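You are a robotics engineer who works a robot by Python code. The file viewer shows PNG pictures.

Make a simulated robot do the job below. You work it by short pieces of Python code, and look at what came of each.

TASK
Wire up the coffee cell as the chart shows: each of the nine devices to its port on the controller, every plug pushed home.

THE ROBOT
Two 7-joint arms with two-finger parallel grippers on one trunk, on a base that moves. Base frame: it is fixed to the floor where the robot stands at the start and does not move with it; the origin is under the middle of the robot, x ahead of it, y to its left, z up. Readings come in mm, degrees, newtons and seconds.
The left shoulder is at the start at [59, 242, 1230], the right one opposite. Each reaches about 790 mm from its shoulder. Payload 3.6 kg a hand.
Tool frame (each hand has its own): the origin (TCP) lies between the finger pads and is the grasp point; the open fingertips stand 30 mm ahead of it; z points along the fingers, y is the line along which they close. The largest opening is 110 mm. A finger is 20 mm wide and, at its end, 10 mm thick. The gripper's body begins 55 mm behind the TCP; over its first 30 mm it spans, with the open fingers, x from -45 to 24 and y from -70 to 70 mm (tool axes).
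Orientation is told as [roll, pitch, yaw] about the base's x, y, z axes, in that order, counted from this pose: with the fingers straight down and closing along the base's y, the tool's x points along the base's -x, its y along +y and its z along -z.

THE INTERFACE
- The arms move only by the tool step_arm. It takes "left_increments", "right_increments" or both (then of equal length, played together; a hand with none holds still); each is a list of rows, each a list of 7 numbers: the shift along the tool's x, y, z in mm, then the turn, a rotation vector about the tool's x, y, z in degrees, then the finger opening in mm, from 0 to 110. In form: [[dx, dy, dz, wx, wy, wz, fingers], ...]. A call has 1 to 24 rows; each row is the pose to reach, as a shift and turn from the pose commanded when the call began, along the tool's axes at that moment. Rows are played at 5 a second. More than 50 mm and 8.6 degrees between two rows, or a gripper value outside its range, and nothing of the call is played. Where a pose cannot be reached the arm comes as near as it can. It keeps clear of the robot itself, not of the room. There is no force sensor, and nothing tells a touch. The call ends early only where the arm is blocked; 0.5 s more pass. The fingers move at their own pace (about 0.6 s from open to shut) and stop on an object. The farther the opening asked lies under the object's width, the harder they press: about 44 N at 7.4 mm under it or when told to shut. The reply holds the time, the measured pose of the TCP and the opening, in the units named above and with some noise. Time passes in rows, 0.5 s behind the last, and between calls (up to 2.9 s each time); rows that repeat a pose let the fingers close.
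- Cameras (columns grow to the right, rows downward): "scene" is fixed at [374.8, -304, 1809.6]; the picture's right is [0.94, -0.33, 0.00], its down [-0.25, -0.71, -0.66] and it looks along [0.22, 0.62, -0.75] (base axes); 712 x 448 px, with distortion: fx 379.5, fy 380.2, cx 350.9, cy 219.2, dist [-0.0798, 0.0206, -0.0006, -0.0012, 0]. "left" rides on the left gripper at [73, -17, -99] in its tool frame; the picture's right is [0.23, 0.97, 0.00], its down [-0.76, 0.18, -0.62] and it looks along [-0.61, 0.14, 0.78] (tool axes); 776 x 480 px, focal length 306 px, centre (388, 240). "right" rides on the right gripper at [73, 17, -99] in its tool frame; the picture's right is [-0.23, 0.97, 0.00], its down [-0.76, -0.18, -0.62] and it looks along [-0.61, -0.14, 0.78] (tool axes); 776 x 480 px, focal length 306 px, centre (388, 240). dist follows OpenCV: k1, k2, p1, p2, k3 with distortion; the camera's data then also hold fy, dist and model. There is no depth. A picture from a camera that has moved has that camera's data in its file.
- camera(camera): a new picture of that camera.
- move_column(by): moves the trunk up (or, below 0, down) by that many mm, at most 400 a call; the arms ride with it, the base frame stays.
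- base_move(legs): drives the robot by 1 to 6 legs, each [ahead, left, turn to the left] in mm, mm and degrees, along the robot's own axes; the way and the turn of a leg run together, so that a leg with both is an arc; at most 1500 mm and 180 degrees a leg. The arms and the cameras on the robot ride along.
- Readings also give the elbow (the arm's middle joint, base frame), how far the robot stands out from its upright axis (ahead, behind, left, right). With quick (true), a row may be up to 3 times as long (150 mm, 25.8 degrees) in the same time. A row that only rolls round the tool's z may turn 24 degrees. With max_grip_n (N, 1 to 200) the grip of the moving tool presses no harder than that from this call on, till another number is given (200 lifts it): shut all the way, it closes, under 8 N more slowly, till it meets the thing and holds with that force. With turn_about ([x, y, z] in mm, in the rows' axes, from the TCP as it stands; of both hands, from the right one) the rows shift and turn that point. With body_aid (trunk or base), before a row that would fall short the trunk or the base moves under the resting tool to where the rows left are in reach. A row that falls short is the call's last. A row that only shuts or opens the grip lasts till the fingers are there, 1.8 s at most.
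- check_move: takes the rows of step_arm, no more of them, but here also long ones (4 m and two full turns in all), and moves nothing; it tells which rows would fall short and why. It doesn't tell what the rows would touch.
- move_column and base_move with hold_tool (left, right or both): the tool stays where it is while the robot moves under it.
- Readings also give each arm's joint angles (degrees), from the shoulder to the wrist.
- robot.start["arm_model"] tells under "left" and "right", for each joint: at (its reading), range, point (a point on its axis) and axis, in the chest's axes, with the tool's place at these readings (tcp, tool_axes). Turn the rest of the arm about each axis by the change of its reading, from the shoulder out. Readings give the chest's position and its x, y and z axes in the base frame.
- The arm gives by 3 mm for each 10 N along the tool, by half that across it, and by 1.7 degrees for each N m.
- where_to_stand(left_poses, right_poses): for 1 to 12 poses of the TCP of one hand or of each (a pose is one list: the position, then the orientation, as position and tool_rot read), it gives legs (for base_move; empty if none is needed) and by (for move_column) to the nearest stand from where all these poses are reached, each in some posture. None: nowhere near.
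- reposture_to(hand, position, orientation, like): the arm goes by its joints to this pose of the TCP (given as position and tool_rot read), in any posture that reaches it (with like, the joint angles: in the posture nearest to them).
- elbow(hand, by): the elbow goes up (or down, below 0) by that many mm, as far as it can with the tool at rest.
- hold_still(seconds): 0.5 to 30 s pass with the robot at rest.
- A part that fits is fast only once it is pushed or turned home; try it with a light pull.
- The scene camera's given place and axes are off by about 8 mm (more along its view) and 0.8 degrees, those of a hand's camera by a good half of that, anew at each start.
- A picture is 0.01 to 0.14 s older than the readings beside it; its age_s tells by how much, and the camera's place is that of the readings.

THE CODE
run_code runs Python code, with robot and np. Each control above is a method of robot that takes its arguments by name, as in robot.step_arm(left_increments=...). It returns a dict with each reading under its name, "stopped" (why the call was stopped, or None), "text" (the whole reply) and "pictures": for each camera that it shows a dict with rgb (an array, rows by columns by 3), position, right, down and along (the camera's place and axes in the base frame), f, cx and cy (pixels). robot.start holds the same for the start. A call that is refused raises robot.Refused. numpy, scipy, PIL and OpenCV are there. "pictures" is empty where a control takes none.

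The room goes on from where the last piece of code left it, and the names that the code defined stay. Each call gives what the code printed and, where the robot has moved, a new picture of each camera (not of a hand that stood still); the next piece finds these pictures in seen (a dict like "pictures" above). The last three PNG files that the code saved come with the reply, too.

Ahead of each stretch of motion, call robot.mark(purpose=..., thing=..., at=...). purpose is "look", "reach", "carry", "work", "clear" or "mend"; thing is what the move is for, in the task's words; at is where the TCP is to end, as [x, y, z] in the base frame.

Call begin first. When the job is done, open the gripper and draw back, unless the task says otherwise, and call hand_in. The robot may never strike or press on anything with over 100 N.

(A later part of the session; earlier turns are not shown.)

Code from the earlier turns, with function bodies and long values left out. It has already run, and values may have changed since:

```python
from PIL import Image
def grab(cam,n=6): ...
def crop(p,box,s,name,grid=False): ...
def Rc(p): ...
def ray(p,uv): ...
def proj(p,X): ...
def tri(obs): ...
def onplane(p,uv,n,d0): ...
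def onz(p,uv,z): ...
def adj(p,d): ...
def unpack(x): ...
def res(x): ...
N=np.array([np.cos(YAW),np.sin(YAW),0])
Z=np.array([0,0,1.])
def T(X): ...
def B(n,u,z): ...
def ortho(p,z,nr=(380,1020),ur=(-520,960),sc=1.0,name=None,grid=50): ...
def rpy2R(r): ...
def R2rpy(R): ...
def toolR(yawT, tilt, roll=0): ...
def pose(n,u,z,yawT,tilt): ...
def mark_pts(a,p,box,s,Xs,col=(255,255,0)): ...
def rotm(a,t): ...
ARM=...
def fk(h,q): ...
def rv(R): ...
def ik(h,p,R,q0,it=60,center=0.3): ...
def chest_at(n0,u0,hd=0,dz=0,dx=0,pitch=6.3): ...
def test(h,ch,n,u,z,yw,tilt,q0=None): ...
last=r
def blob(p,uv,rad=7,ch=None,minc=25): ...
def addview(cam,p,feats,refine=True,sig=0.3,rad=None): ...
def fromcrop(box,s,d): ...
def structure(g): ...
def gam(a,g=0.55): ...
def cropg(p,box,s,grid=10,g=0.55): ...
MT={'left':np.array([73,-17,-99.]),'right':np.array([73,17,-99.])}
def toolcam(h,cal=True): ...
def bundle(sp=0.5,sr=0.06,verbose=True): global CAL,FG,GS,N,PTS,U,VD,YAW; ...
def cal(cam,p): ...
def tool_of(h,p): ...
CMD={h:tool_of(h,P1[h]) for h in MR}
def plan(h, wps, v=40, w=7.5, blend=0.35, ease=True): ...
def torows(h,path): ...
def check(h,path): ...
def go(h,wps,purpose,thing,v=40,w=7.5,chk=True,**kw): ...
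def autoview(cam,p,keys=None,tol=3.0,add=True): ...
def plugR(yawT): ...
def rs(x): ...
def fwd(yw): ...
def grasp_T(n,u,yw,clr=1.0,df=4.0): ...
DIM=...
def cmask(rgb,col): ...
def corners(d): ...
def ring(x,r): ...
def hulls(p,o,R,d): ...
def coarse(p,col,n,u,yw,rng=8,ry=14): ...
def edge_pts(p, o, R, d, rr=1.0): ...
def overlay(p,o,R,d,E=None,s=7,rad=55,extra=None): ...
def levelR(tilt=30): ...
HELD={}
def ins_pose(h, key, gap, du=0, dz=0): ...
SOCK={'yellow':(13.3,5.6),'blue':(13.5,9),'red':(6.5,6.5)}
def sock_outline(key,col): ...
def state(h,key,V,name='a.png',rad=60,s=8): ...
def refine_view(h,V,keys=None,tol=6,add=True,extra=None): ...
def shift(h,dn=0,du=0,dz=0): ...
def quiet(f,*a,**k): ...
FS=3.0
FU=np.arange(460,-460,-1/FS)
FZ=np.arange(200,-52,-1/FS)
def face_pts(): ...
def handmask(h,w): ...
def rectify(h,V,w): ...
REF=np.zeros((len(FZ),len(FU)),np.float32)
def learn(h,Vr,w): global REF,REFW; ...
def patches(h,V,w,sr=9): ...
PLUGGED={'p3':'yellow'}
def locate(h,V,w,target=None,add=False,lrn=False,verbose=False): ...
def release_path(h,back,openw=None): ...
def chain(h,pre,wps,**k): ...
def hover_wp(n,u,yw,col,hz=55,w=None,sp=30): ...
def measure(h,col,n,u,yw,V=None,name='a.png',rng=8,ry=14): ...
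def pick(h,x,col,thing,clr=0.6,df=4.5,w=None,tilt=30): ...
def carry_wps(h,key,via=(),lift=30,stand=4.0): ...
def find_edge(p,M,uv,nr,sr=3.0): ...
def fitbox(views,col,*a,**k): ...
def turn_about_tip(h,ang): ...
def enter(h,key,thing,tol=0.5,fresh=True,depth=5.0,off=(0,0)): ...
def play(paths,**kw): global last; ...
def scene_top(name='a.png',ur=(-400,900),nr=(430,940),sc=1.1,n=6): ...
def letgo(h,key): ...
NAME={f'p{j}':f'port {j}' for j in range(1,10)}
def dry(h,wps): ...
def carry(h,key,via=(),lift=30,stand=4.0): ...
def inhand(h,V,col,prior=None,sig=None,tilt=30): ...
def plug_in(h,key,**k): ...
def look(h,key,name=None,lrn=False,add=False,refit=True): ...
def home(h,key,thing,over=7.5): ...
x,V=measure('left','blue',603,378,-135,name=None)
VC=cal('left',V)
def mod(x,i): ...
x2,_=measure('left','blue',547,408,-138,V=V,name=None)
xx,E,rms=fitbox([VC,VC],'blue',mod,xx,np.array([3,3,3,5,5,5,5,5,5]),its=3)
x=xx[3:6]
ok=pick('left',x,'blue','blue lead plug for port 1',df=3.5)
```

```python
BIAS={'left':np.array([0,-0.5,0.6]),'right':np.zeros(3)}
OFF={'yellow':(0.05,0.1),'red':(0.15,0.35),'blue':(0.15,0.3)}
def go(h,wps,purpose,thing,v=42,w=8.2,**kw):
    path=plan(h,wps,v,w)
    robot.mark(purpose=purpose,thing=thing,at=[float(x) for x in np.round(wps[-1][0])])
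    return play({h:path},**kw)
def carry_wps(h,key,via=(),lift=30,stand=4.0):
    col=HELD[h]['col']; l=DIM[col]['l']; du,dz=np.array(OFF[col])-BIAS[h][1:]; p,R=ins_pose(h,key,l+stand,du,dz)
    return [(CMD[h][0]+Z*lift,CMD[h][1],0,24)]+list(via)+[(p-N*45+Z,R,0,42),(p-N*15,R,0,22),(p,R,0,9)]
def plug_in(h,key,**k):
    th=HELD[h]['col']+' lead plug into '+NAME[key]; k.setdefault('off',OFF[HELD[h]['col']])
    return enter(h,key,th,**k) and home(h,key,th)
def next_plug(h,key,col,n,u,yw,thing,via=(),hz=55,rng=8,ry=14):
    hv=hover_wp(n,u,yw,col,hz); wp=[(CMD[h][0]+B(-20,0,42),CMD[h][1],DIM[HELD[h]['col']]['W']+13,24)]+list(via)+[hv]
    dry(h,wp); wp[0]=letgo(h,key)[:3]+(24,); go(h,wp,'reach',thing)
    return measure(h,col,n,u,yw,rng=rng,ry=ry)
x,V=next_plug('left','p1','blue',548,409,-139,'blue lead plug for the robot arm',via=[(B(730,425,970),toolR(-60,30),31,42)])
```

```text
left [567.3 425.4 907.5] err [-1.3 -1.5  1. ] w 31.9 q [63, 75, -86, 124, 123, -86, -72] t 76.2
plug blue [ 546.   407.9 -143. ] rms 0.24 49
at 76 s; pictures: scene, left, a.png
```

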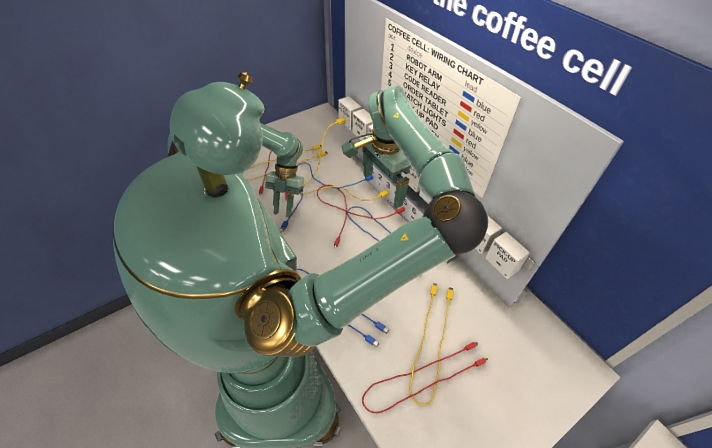

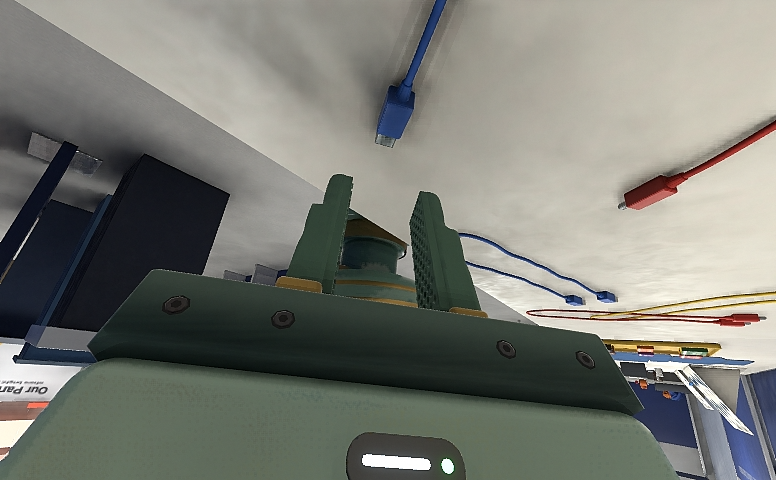

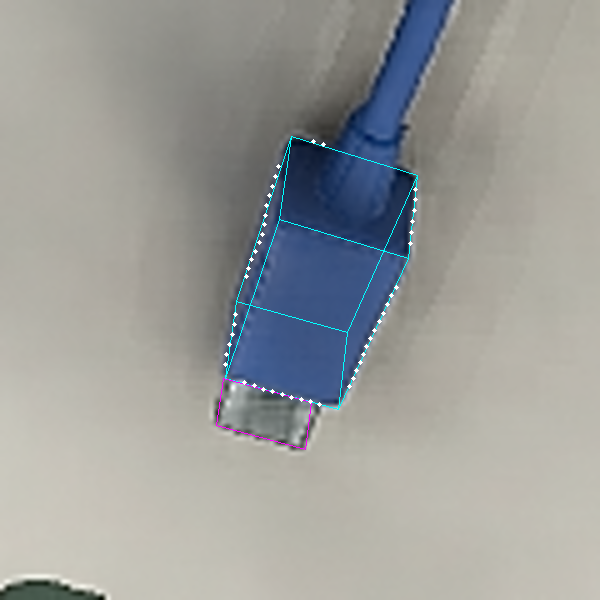

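```python
DF={'yellow':4.8,'red':4.3,'blue':4.0}
def do(h,x,col,key,via=(),lift=30,clr=0.4,w=None):
    ok=pick(h,x,col,col+' lead plug for '+NAME[key],clr=clr,df=DF[col],w=w); H=HELD[h]
    if not ok or abs(H['x'][3])>3 or abs(H['x'][0]-27.2)>4: print('CHECK GRIP'); return False
    e,ang=carry(h,key,via,lift)
    if abs(e[1:]).max()>4 or abs(ang).max()>5 or e[0]>-1: print('CHECK STAND-OFF'); return False
    return plug_in(h,key,fresh=False)
print(do('left',x,'blue','d2',via=[(B(700,460,990),toolR(-62,30),0,42)]))
scene_top(ur=(150,900),sc=1.3);
```

```text
left [566.1 424.3 852. ] err [-1.6  0.   1.1] w 13.8
inhand [ 24.01   0.01 -24.64  -0.22  -0.03   0.01] prior [ 27.23   0.   -26.76   0.03   0.     0.  ] rms 0.26 30
left [ 872.1  505.6 1029.1] err [-0.7 -1.3  0.3] w 13.8 q [82, 62, -78, 99, 87, -79, 62] t 83.2
  loc ['d3', 'l1', 'l2', 'l3'] + 10 patches; bad [] delta [ 0.  -0.  -0.6] rms 0.19
d2 tip-socket (n,u,z) [-5.35 -0.43  0.18] body gap 16.65 pitch,yaw,roll [-0.41 -0.06 -0.34] track [-1.58 -0.92  0.49]
left [ 876.6  505.6 1029.7] err [ 0.4 -1.8  0.7] w 13.8
  loc ['d3', 'l1', 'l2', 'l3'] + 18 patches; bad [] delta [ 0.1  0.2 -1.5] rms 0.12
d2 tip-socket (n,u,z) [-1.04  0.02  0.7 ] body gap 12.34 pitch,yaw,roll [-0.55 -0.06 -0.35] track [-0.68 -1.03  0.85]
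left [ 881.6  505.8 1029.3] err [-0.6 -1.8  0.7] w 13.8
  loc ['d3', 'l1', 'l2', 'l3'] + 18 patches; bad [] delta [ 0.1 -1.5 -1. ] rms 0.15
d2 tip-socket (n,u,z) [3.85 0.22 0.7 ] body gap 7.44 pitch,yaw,roll [-0.45 -0.08 -0.28] track [-1.81 -0.98  1.34]
left [ 889.4  507.3 1028.7] err [-6.  -0.2  0.1] w 13.8
  loc ['d3', 'l1', 'l2', 'l3'] + 16 patches; bad [] delta [ 0.1 -0.5  0. ] rms 0.14
d2 tip-socket (n,u,z) [10.4   0.14  0.66] body gap 0.9 pitch,yaw,roll [ 0.47 -0.09 -0.11] track [-7.99 -1.12  1.87]
left [ 888.9  507.2 1028.2] err [ 3.1 -0.3 -0.4] w 13.8
HOME gap 0.90 -> 0.98 lag 8.0 pull 1.0
True
at 87 s; pictures: scene, left, b.png, a.png
```

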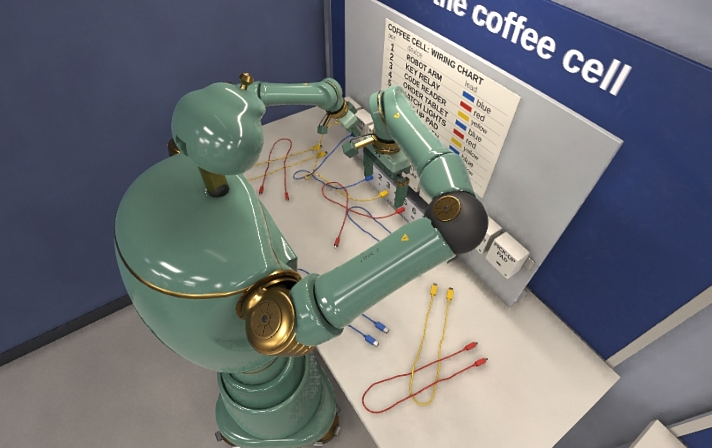

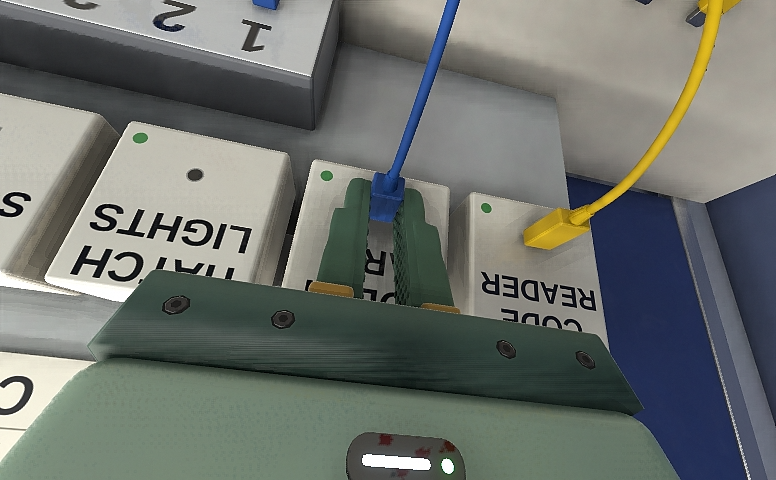

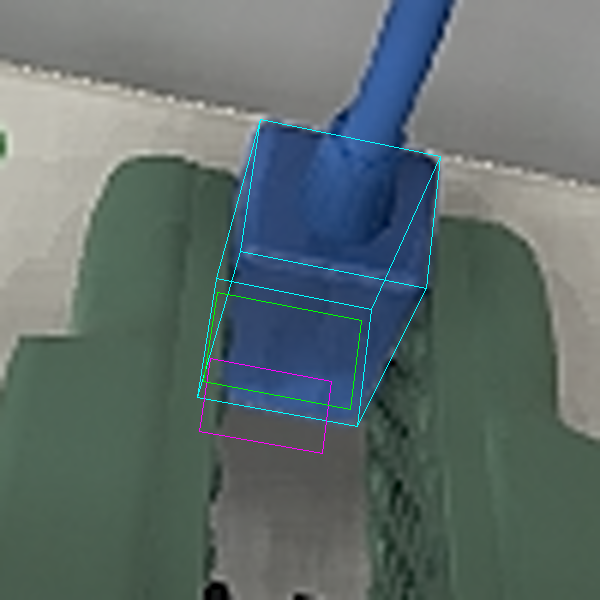

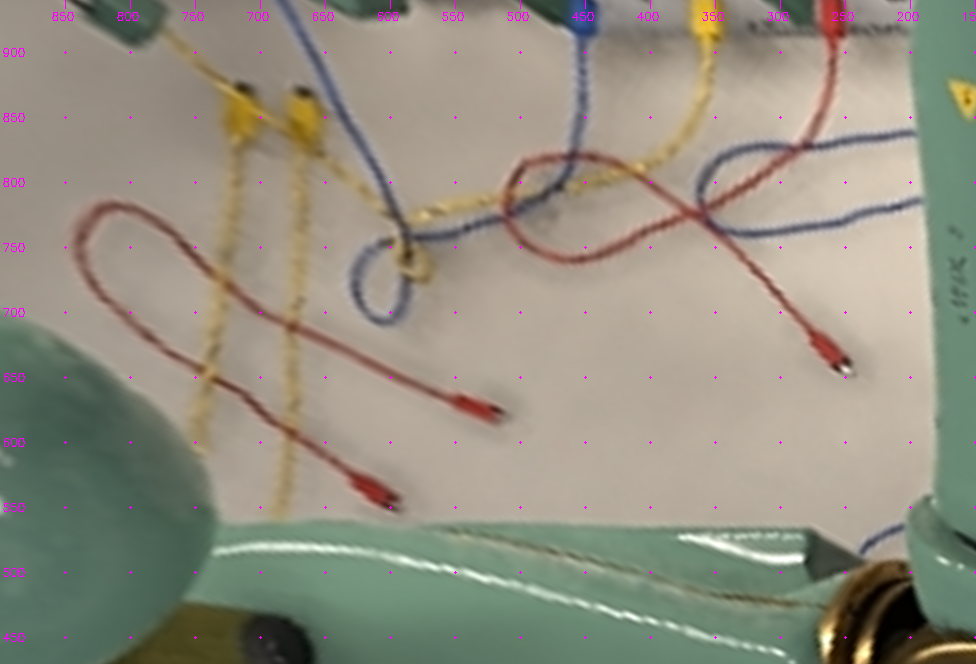

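```python
OFF['blue']=(0.15,0.5)
x,V=next_plug('left','d2','red',622,520,-107,'red lead plug for port 2',via=[(B(720,525,1030),toolR(-50,30),28,42)])
```

```text
left [630.  544.  907.1] err [-0.  -2.   0.6] w 28.6 q [60, 86, -81, 104, 135, -78, -78] t 92.0
plug red [ 618.4  517.4 -110. ] rms 0.32 47
at 92 s; pictures: scene, left, a.png
```

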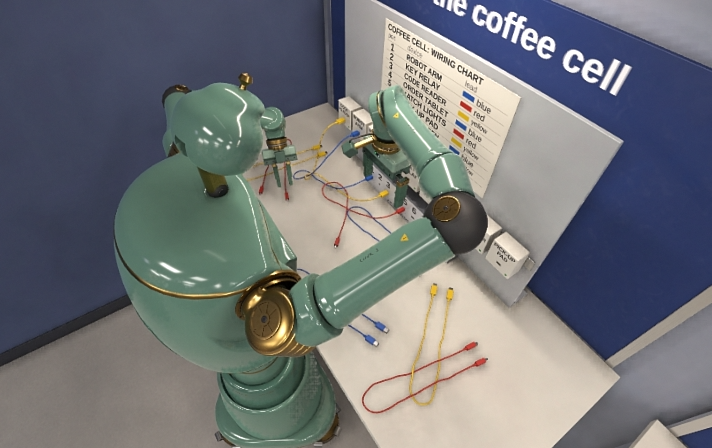

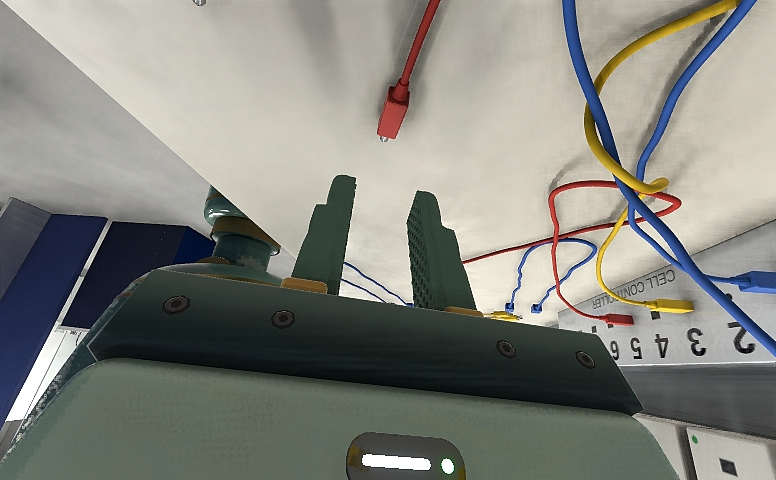

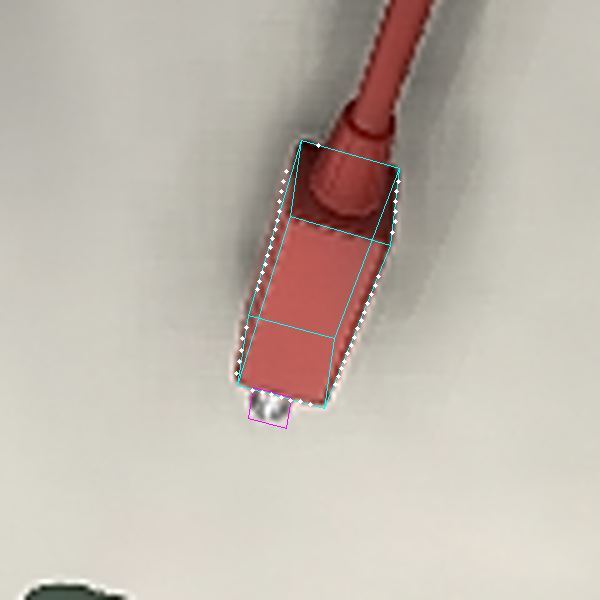

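```python
def carry_wps(h,key,via=(),lift=30,stand=4.0):
    col=HELD[h]['col']; l=DIM[col]['l']; du,dz=np.array(OFF[col])-BIAS[h][1:]; p,R=ins_pose(h,key,l+stand,du,dz)
    return [(CMD[h][0]+Z*lift,CMD[h][1],0,24)]+list(via)+[(p-N*48+Z*(14 if key[0]=='p' else 2),R,0,42),(p-N*17,R,0,22),(p,R,0,9)]
def verify(h,Vr,keys,name='c.png'):
    p=cal(h,Vr); ims=[]
    for k in keys:
        col=PLUGGED[k]; d=DIM[col]; mod=lambda x,i:(PTS[k]+B(*x),plugR(0),d)
        x,E,rms=fitbox([p],col,mod,np.zeros(3),np.array([3,.15,.15]),its=4); print('seat',k,col,'gap %.2f'%-x[0],x[1:].round(2),'rms %.2f'%rms,len(E[0]))
        ims.append(overlay(p,PTS[k],plugR(0),d,E[0],s=4,rad=45))
    if name: Image.fromarray(np.hstack(ims)).save(name)
print(do('left',x,'red','p2',via=[(B(680,415,935),toolR(-62,30),0,42)]))
verify('left',HELD['left']['V'],['p1','p3','p5'],'a.png')
```

```text
left [628.8 543.1 852.8] err [ 1.  -0.1  1.9] w 10.6
inhand [ 25.59   0.01 -25.85  -0.33  -0.04   0.  ] prior [ 27.23   0.   -27.41  -0.26   0.     0.  ] rms 0.33 27
left [873.4 369.3 895.9] err [-0.5  0.7  0.6] w 10.6 q [70, 42, -83, 93, 65, -75, 81] t 98.8
  loc ['p4'] + 15 patches; bad [] delta [ 0.8  0.4 -0.5] rms 0.09
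p2 tip-socket (n,u,z) [-3.11  0.73  0.78] body gap 11.91 pitch,yaw,roll [-0.13 -0.29 -0.07] track [0.91 0.26 1.13]
left [876.4 367.1 895.3] err [ 1.4 -0.9  0.5] w 10.6
  loc ['p4'] + 15 patches; bad [] delta [-0.3 -1.1  0.1] rms 0.11
p2 tip-socket (n,u,z) [-3.21  0.23 -0.04] body gap 12.01 pitch,yaw,roll [ 0.01 -0.21 -0.03] track [-0.26  0.28  0.81]
left [879.4 367.3 897.1] err [-3.8 -0.7  1.9] w 10.6
  loc ['p4'] + 14 patches; bad [] delta [-0.3  0.   0.2] rms 0.09
p2 tip-socket (n,u,z) [1.79 0.05 0.81] body gap 7.01 pitch,yaw,roll [ 0.41 -0.12  0.08] track [-3.3   0.08  1.49]
left [885. 368. 896.] err [-9.4  0.   0.8] w 10.6
  loc ['p4'] + 15 patches; bad [] delta [-0.3  0.2  0.3] rms 0.09
p2 tip-socket (n,u,z) [ 7.6  -0.02  0.66] body gap 1.2 pitch,yaw,roll [ 0.63 -0.11  0.07] track [-8.57  0.01  1.55]
left [884.5 368.  895.5] err [0.2 0.  0.3] w 10.6
HOME gap 1.20 -> 1.15 lag 8.6 pull 1.2
True
seat p1 blue gap -0.16 [0.13 0.09] rms 0.12 49
seat p3 yellow gap 0.06 [-0.29  0.04] rms 0.39 56
seat p5 red gap 0.34 [ 0.09 -0.07] rms 0.22 79
at 104 s; pictures: scene, left, b.png, a.png
```

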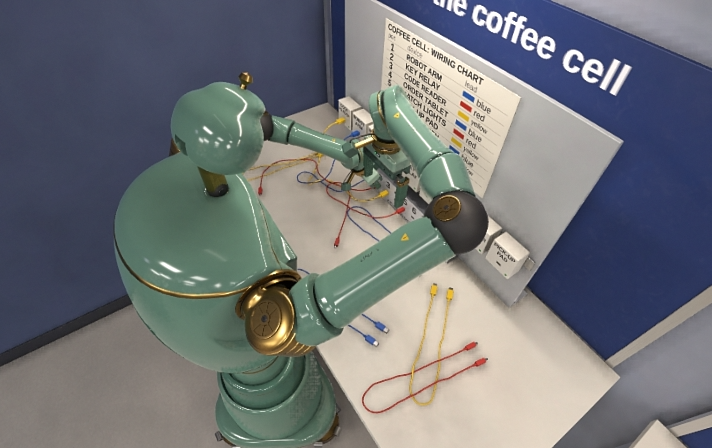

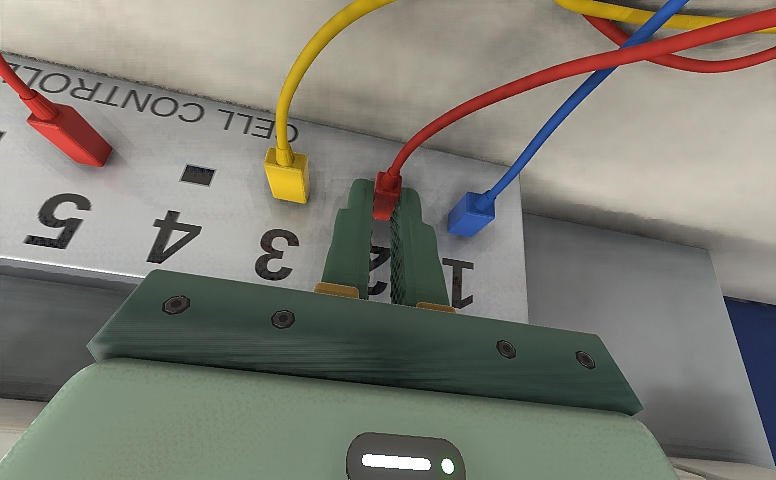

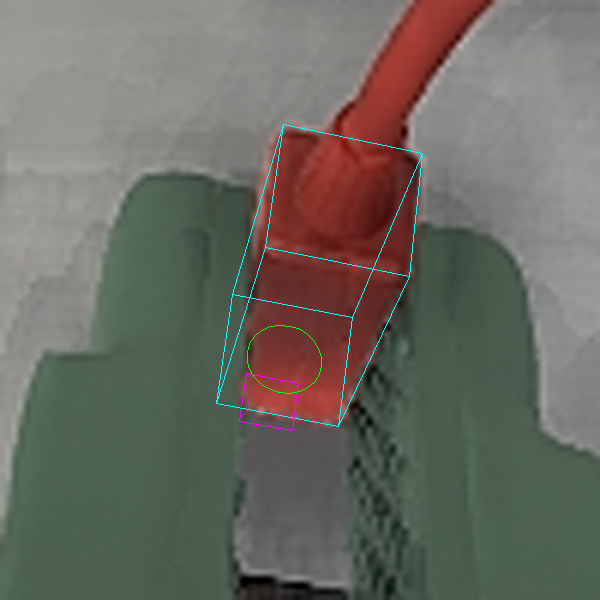

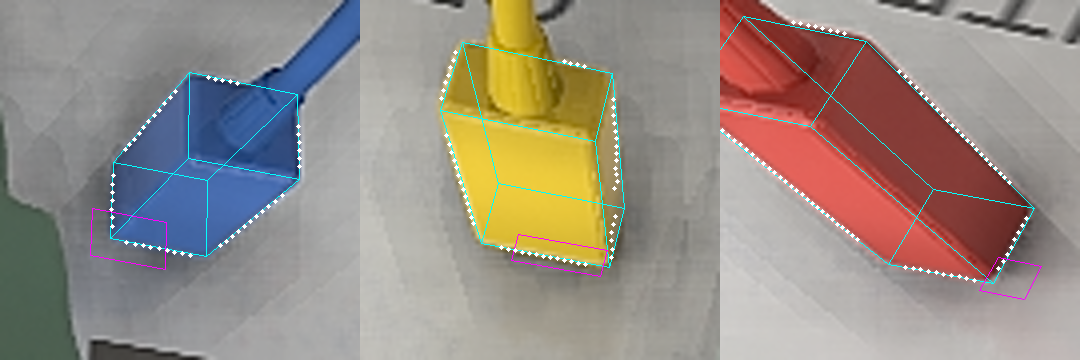

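```python
OFF['red']=(0.1,0.55)
sv=grab('scene',8); ortho(cal('scene',sv),824,(430,940),(150,900),1.5,'a.png'); crop(sv,(230,110,420,260),7,'b.png',10);
```

```text
at 104 s; pictures: a.png, b.png
```

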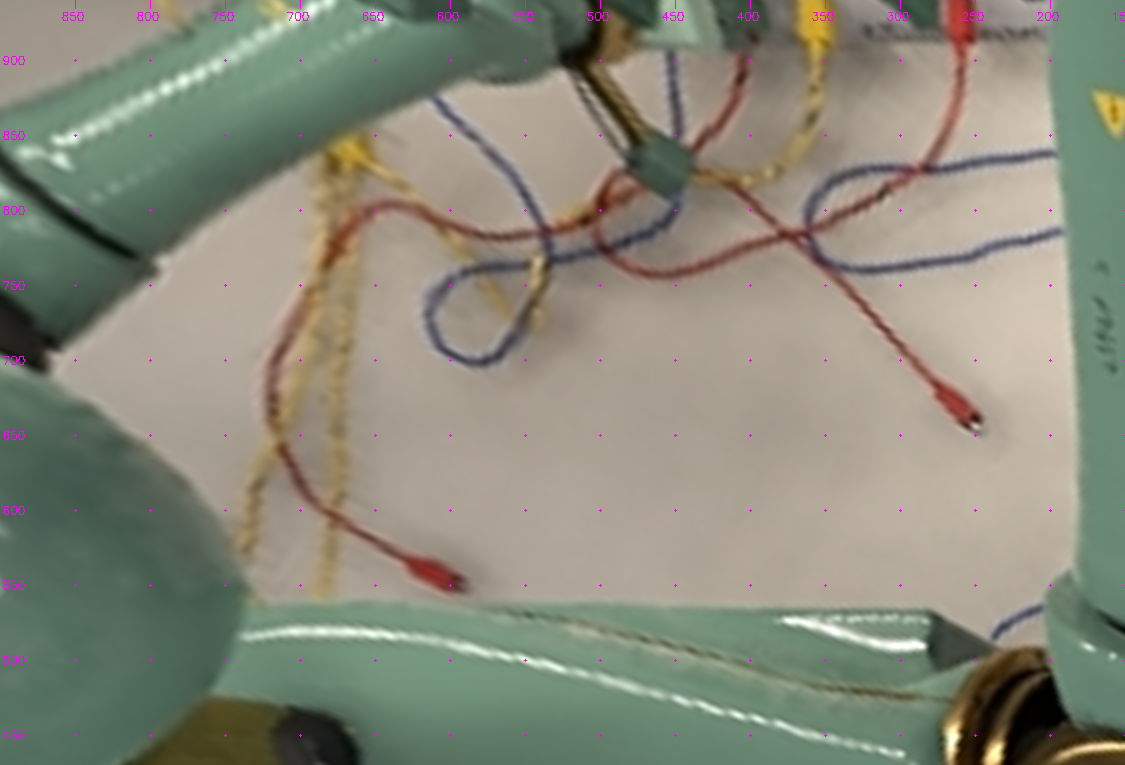

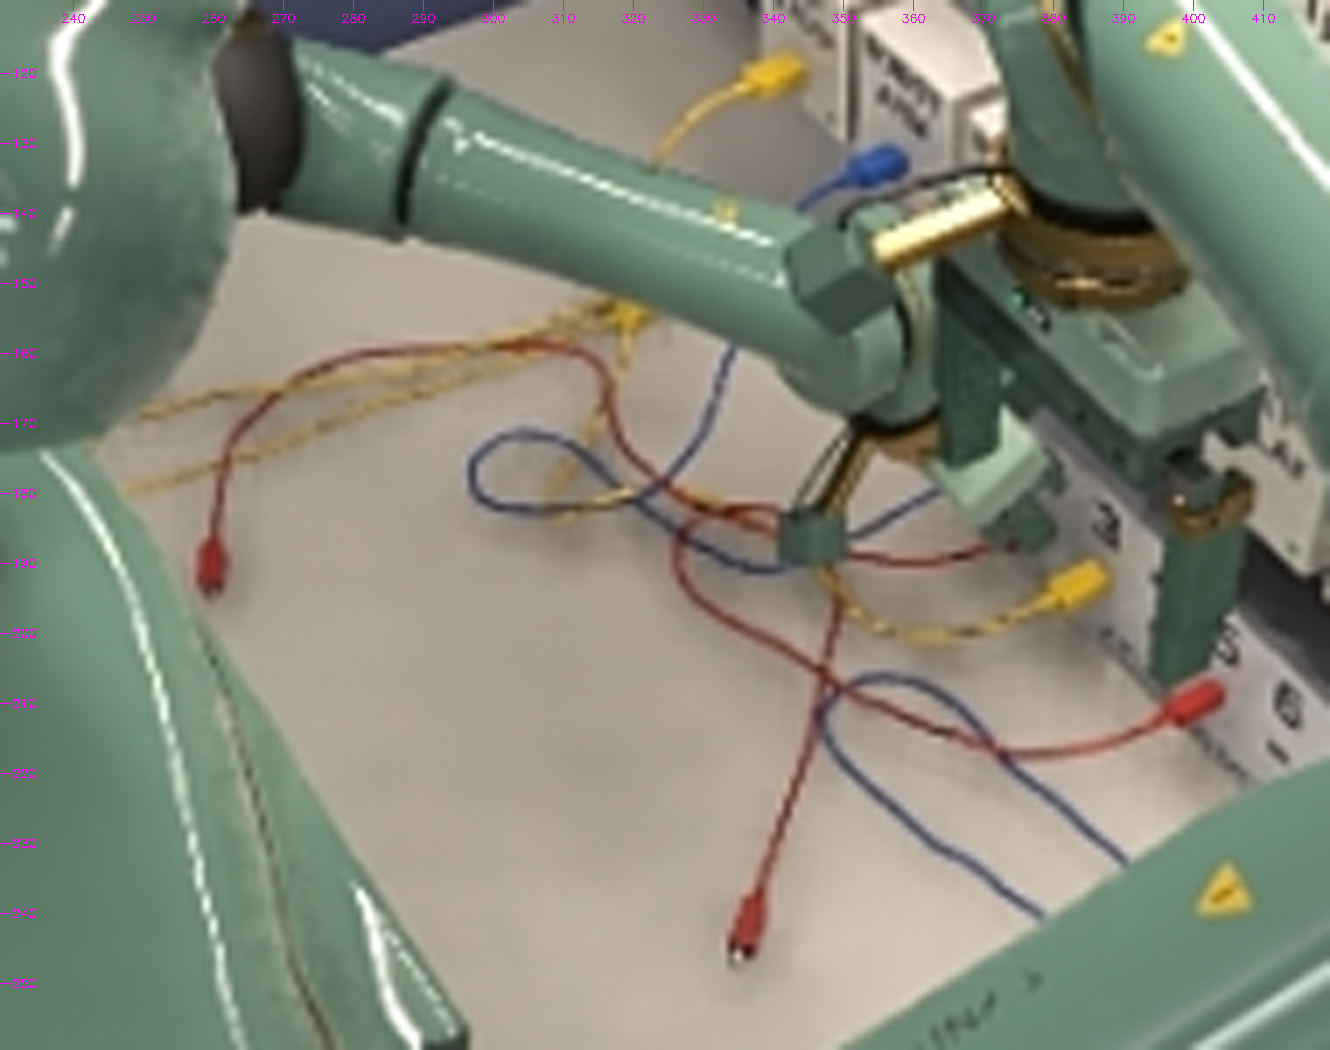

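```python
x,V=next_plug('left','p2','red',662,253,-137,'red lead plug for the hatch lights',via=[(B(765,320,965),toolR(-60,30),28,42)])
```

```text
left [682.8 271.3 907.5] err [ 0.8 -0.2  1. ] w 28.6 q [70, 41, -84, 101, 125, -92, -54] t 109.3
plug red [ 656.1  251.6 -136.5] rms 0.28 44
at 109 s; pictures: scene, left, a.png
```

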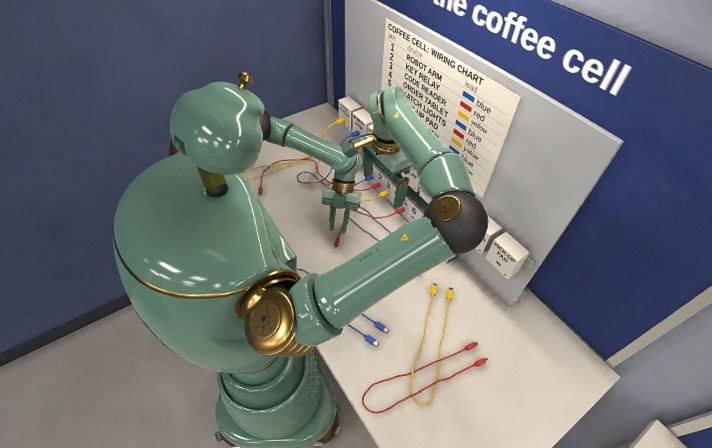

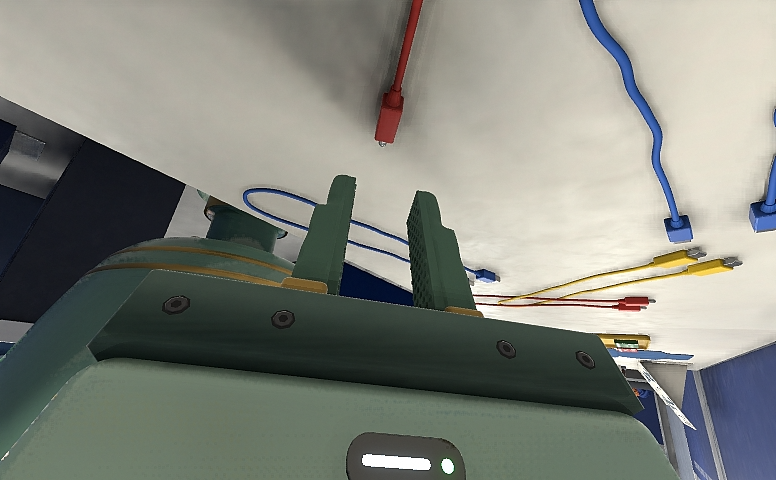

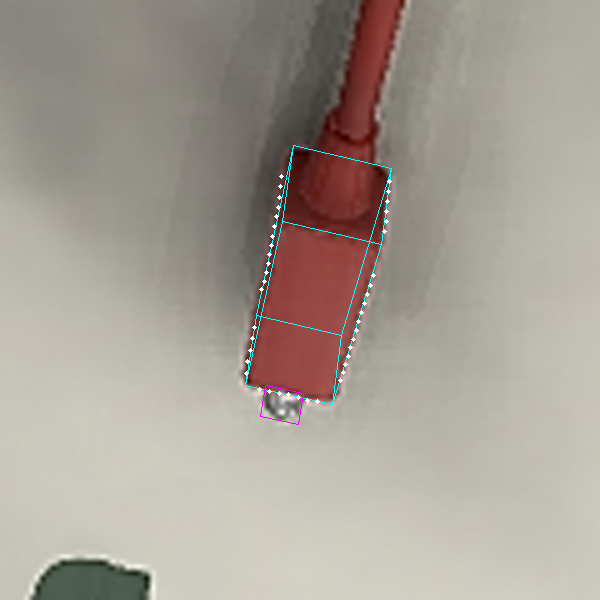

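```python
print(do('left',x,'red','d3',via=[(B(735,345,995),toolR(-62,30),0,42)]))
sv=grab('scene',6); ortho(cal('scene',sv),824,(430,940),(-350,900),1.1,'a.png');
verify('left',HELD['left']['V'],['d2','d1'],None)
```

```text
left [677.1 268.9 852.5] err [ 1.  -1.7  1.6] w 10.6
inhand [ 26.04   0.01 -25.33  -0.32  -0.02   0.01] prior [ 27.23   0.   -26.07   0.07   0.     0.  ] rms 0.34 26
left [ 873.3  413.  1030.2] err [-0.1 -1.8  0.4] w 10.6 q [84, 52, -80, 103, 85, -87, 79] t 116.3
  loc ['d4', 'l1', 'l2', 'l3', 'l4'] + 19 patches; bad [] delta [-1.2  0.2 -1.3] rms 0.15
d3 tip-socket (n,u,z) [-5.27 -0.05  1.02] body gap 14.07 pitch,yaw,roll [-0.73 -0.14  0.1 ] track [-1.39 -0.65  0.89]
left [ 879.6  413.8 1030.4] err [-4.  -1.2  1. ] w 10.6
  loc ['d4', 'l1', 'l2', 'l3', 'l4'] + 26 patches; bad [] delta [ 0.5 -0.5 -0.7] rms 0.12
d3 tip-socket (n,u,z) [ 1.83 -0.09  0.57] body gap 6.97 pitch,yaw,roll [-0.4  -0.17  0.08] track [-4.44 -0.81  1.13]
left [ 884.4  414.7 1029.5] err [-9.3 -0.3  0.1] w 10.6
  loc ['d4', 'l1', 'l2', 'l3', 'l4'] + 25 patches; bad [] delta [ 0.5 -0.1 -0.1] rms 0.13
d3 tip-socket (n,u,z) [ 7.48 -0.13  0.5 ] body gap 1.32 pitch,yaw,roll [ 0.36 -0.11  0.06] track [-8.5  -0.88  1.52]
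left [ 885.8  413.3 1030.4] err [ 2.2 -1.6  1. ] w 10.6
HOME gap 1.32 -> 1.45 lag 8.5 pull 0.9
True
seat d2 blue gap 0.28 [0.06 0.09] rms 0.15 53
seat d1 yellow gap 0.45 [-0.03 -0.04] rms 0.21 65
at 120 s; pictures: scene, left, b.png, a.png
```

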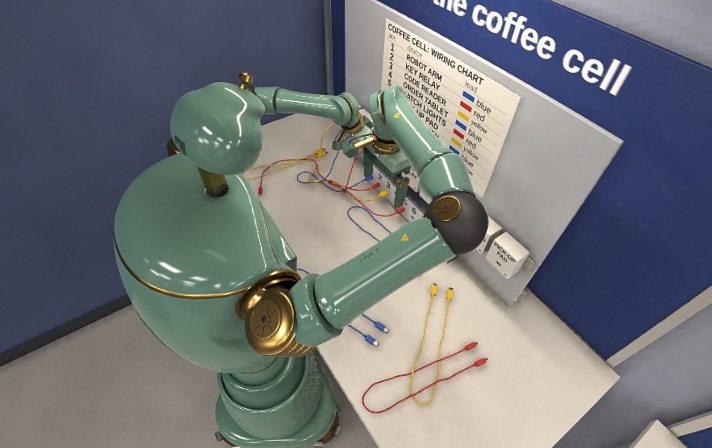

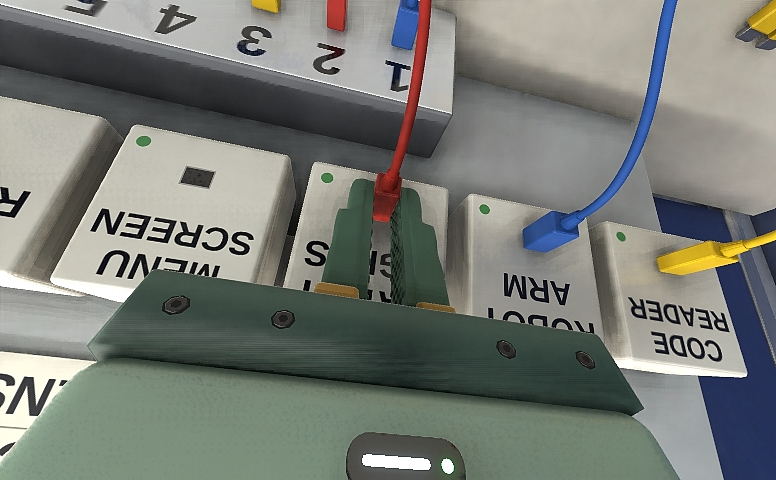

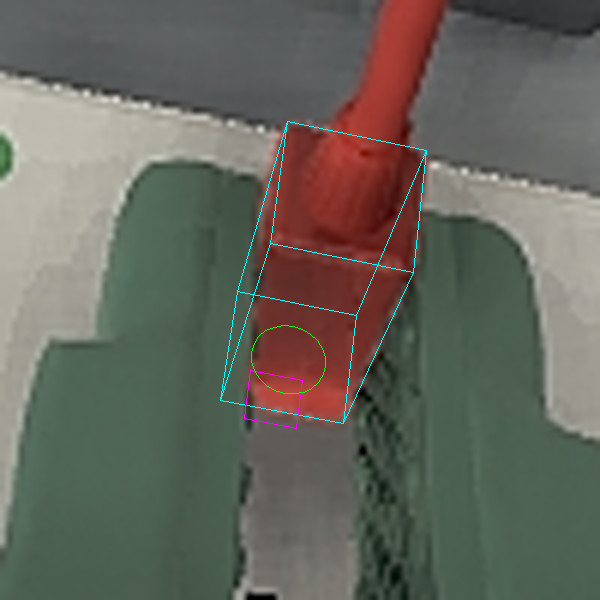

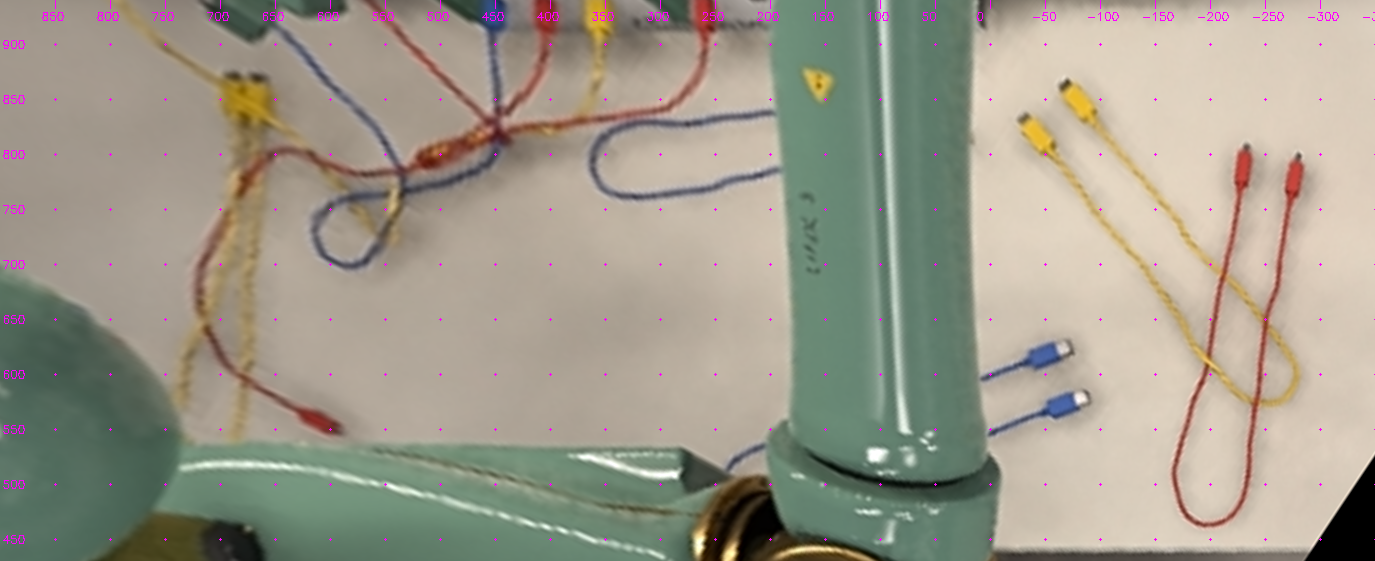

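```python
CMD['right']=tool_of('right',grab('right',1)); print(T(CMD['right'][0]),last['right_position'],last['right_tool_rot'])
hv=hover_wp(620,-62,-72,'blue')
wl=[(CMD['left'][0]+B(-20,0,42),CMD['left'][1],24,24),(B(750,330,1060),toolR(-15,30),28,42),(B(650,90,970),toolR(-55,30),32,42),hv]
wr=[(B(715,-120,1130),toolR(10,15),70,42),(B(730,-260,1010),toolR(15,30),34,42)]
pl_=plan('left',wl,42,8.2); pr_=plan('right',wr,42,8.2); print(len(pl_),len(pr_))
def check2(pl_,pr_):
    n=max(len(pl_),len(pr_)); a=pl_+[pl_[-1]]*(n-len(pl_)); b=pr_+[pr_[-1]]*(n-len(pr_)); idx=sorted(set(np.linspace(0,n-1,min(24,n)).round().astype(int)))
    return robot.check_move(left_increments=torows('left',[a[i] for i in idx]),right_increments=torows('right',[b[i] for i in idx]))['text']
print(check2(pl_,pr_))
```

```text
[ 708.53  109.39 1201.45] [663.0, 268.4, 1202.4] [0.0, 0.1, 13.0]
19 13
right hand would fall short: row 12, 13, 14, 15, 16, 17, 18, 19 (row 12: joint 3, 7 at its end (1 is at the shoulder); short by 16.0 mm and 1.0 degrees; another posture of the arm reaches the last pose; with body_aid the robot looks for a place from which the rows are in reach)
at 120 s; pictures: scene
```

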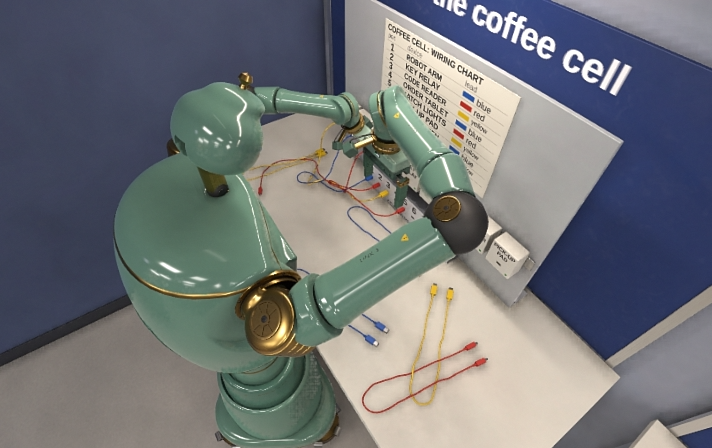

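```python
def chk_wps(h,wps):
    rows=torows(h,[(w[0],w[1],30) for w in wps]); return robot.check_move(**{h+'_increments':rows})['text']
def P(n,u,z,yw,t=30): return (B(n,u,z),toolR(yw,t))
J1g=grasp_T(824,-33,38); J2g=grasp_T(855,-72,38); I2g=grasp_T(798,-229,-5)
seq=[P(*(J1g+[0,0,55]),38),P(*J1g,38),P(830,184,910,0),P(890,184,897,0),P(860,184,940,0),P(*(J2g+[0,0,55]),38),P(*J2g,38),P(830,-138,1031,0),P(890,-138,1031,0)]
for park in ([P(740,-250,1100,0,25)],[P(760,-220,1050,-5)],[P(780,-230,1000,0)],[P(720,-200,1200,0,15)],[]):
    print(chk_wps('right',park+seq[:2]),'||',chk_wps('right',park+seq[:6]))
c=np.array(last['chest position']); ch=(c,np.array(last['chest axes']).T)
rng_=np.random.default_rng(0)
for nm,v in (('J1',(*J1g,38)),('J2',(*J2g,38)),('I2',(*I2g,-5)),('p6',(888,184,897,0)),('d9',(888,-138,1031,0))):
    out={}
    for i in range(14):
        lo,hi=ARM['right']['rng'].T; q,e,m,el=test('right',ch,*v,30,q0=rng_.uniform(lo*0.8,hi*0.8))
        if e<1: out[tuple((q/25).round())]=(q.round().astype(int).tolist(),round(m),el.round().tolist())
    print(nm); [print('   ',o) for o in out.values()]
```

```text
every row is in reach || every row is in reach
every row is in reach || every row is in reach
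every row is in reach || every row is in reach
every row is in reach || every row is in reach
every row is in reach || every row is in reach
J1
    ([90, 44, -123, 100, -136, 33, -147], 24, [592.0, -296.0, 1189.0])
    ([31, 36, -38, 100, -159, 79, 156], 5, [485.0, -265.0, 1002.0])
    ([22, 23, -20, 100, 63, -93, 13], 44, [462.0, -207.0, 959.0])
    ([26, 30, -28, 100, 65, -87, 17], 44, [471.0, -236.0, 977.0])
    ([39, 43, -52, 100, 68, -71, 26], 44, [503.0, -290.0, 1035.0])
    ([56, 49, -77, 100, 68, -57, 33], 44, [534.0, -310.0, 1090.0])
    ([21, 20, -17, 100, 62, -95, 12], 43, [459.0, -195.0, 953.0])
J2
    ([94, 44, -128, 92, -116, 25, -162], 10, [594.0, -296.0, 1201.0])
    ([86, 47, -116, 92, -119, 32, -169], 3, [580.0, -307.0, 1178.0])
    ([26, 23, -15, 92, 66, -92, 5], 46, [480.0, -209.0, 967.0])
    ([67, 50, -88, 92, 77, -47, 22], 52, [548.0, -316.0, 1122.0])
    ([30, -16, 28, 92, 145, 113, 81], 7, [503.0, -22.0, 964.0])
    ([37, 40, -41, 92, -148, 73, 152], 16, [501.0, -280.0, 1025.0])
I2
    ([11, 45, -16, 107, 54, -82, 53], 37, [402.0, -309.0, 1008.0])
    ([33, 64, -53, 107, 54, -65, 70], 37, [441.0, -365.0, 1100.0])
    ([8, 29, 0, 107, 51, -92, 40], 37, [394.0, -243.0, 958.0])
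    ([8, 24, 4, 107, 49, -95, 37], 37, [395.0, -222.0, 948.0])
    ([59, 68, -86, 107, 52, -56, 79], 37, [469.0, -373.0, 1146.0])
    ([22, -14, 37, 107, 144, 104, 113], 9, [462.0, -38.0, 941.0])
    ([69, 68, -98, 107, -158, 54, -126], 6, [479.0, -373.0, 1161.0])
p6
    ([69, -2, -79, 62, 59, -87, 92], 21, [635.0, -56.0, 1092.0])
    ([68, -2, -78, 62, 58, -88, 92], 21, [633.0, -56.0, 1089.0])
    ([59, -5, -62, 62, 46, -93, 85], 18, [611.0, -41.0, 1057.0])
    ([91, -5, -119, 62, -132, 64, -113], 18, [662.0, -41.0, 1189.0])
    ([61, -4, -65, 62, 49, -92, 86], 19, [616.0, -45.0, 1063.0])
d9
    ([53, 35, -31, 97, 77, -115, 67], 47, [565.0, -263.0, 1069.0])
    ([-52, 143, 34, 97, -108, 42, -129], 4, [586.0, -272.0, 1348.0])
    ([45, 10, -2, 97, 61, -134, 53], 30, [571.0, -149.0, 1010.0])
    ([-54, 140, 40, 97, 93, -46, 73], 7, [584.0, -283.0, 1334.0])
    ([107, 50, -112, 97, -128, 66, -143], 29, [575.0, -316.0, 1262.0])
    ([83, 51, -78, 97, 85, -85, 72], 47, [568.0, -320.0, 1186.0])
at 120 s; pictures: scene
```

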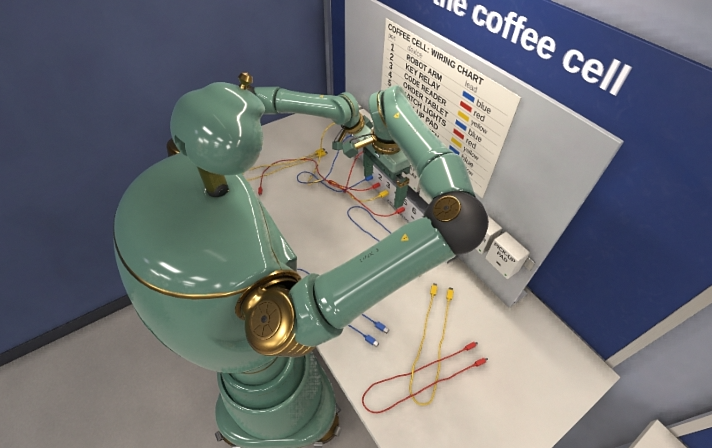

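```python
park=[P(770,-230,1030,0)]
seq2=seq+[P(860,-138,1075,0),P(*(I2g+[0,0,55]),-5),P(*I2g,-5),P(830,46,910,0),P(890,46,897,0),P(860,46,940,0),P(*(I2g+[-8,-47,55]),-5),P(*(I2g+[-8,-47,0]),-5),P(830,-46,1031,0),P(890,-46,1031,0)]
print(chk_wps('right',park+seq2))
q0=np.array(last['right_joint angles']); 
q1,e,m,el=test('right',ch,740,-230,1090,0,30,q0=[80,55,-85,110,75,-70,70]); print(q1.round(),e,m,el)
for f in np.linspace(0,1,9):
    x_,R_,P_,A_=fk('right',q0+(q1-q0)*f); print(T(ch[0]+ch[1]@x_).round(),T(ch[0]+ch[1]@(x_+R_@MT['right'])).round(),T(ch[0]+ch[1]@P_[3]).round())
```

```text
every row is in reach
[ 80.  84. -68. 127.  97. -88.  70.] 8.163514517232825e-14 16.89886317658359 [ 413.83 -401.69 1225.05]
[ 708.  109. 1203.] [ 635.  126. 1302.] [ 617. -166. 1388.]
[ 683.  147. 1213.] [ 645.  137. 1331.] [ 619. -209. 1356.]
[ 683.  169. 1263.] [ 688.  121. 1378.] [ 612. -249. 1324.]
[ 723.  153. 1321.] [ 759.   62. 1399.] [ 595. -287. 1292.]
[ 790.   94. 1348.] [ 820.  -26. 1363.] [ 570. -320. 1265.]
[ 849.    6. 1320.] [ 831. -112. 1283.] [ 538. -349. 1243.]
[ 866.  -89. 1246.] [ 785. -171. 1201.] [ 499. -373. 1228.]
[ 827. -170. 1158.] [ 707. -201. 1152.] [ 457. -390. 1222.]
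[ 740. -230. 1090.] [ 627. -213. 1139.] [ 414. -402. 1225.]
at 120 s; pictures: scene
```

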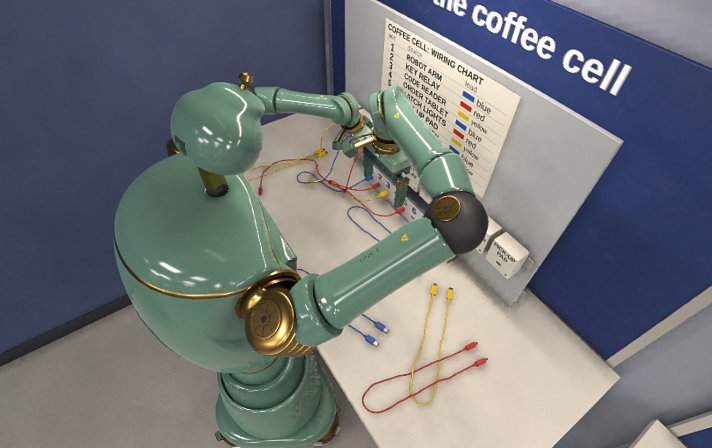

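```python
wr=[(B(770,-230,1030),toolR(0,30),40,42)]
pr_=plan('right',wr,42,8.2); t=check2(pl_,pr_); print(t)
if t=='every row is in reach':
    wl[0]=letgo('left','d3')[:3]+(24,)
    robot.mark(purpose='reach',thing='blue lead plug for port 4',at=hv[0].round().tolist())
    play({'left':plan('left',wl,42,8.2),'right':pr_})
    x,V=measure('left','blue',620,-62,-72)
    VR=grab('right',5); autoview('right',VR,['p9','p8','p7','p6','d9','d8','d7','l9','l8','l7'],tol=6)
```

```text
every row is in reach
left [611.  -37.3 906.6] err [-0.6 -1.2  0.1] w 31.8 q [68, -4, -96, 99, 66, -78, 58] t 125.3
right [ 770.7 -230.6 1027. ] err [ 0.7 -0.6 -3. ] w 40.0 q [116, 78, -119, 120, -133, 68, -149] t 125.3
plug blue [618.6 -62.3 -71.2] rms 0.30 48
{'p9': [-0.4, -0.4], 'd9': [-0.2, -1.0], 'd8': [0.1, -0.9], 'l8': [-0.2, -0.8], 'l7': [-0.2, -0.6]}
at 125 s; pictures: scene, right, left, a.png
```

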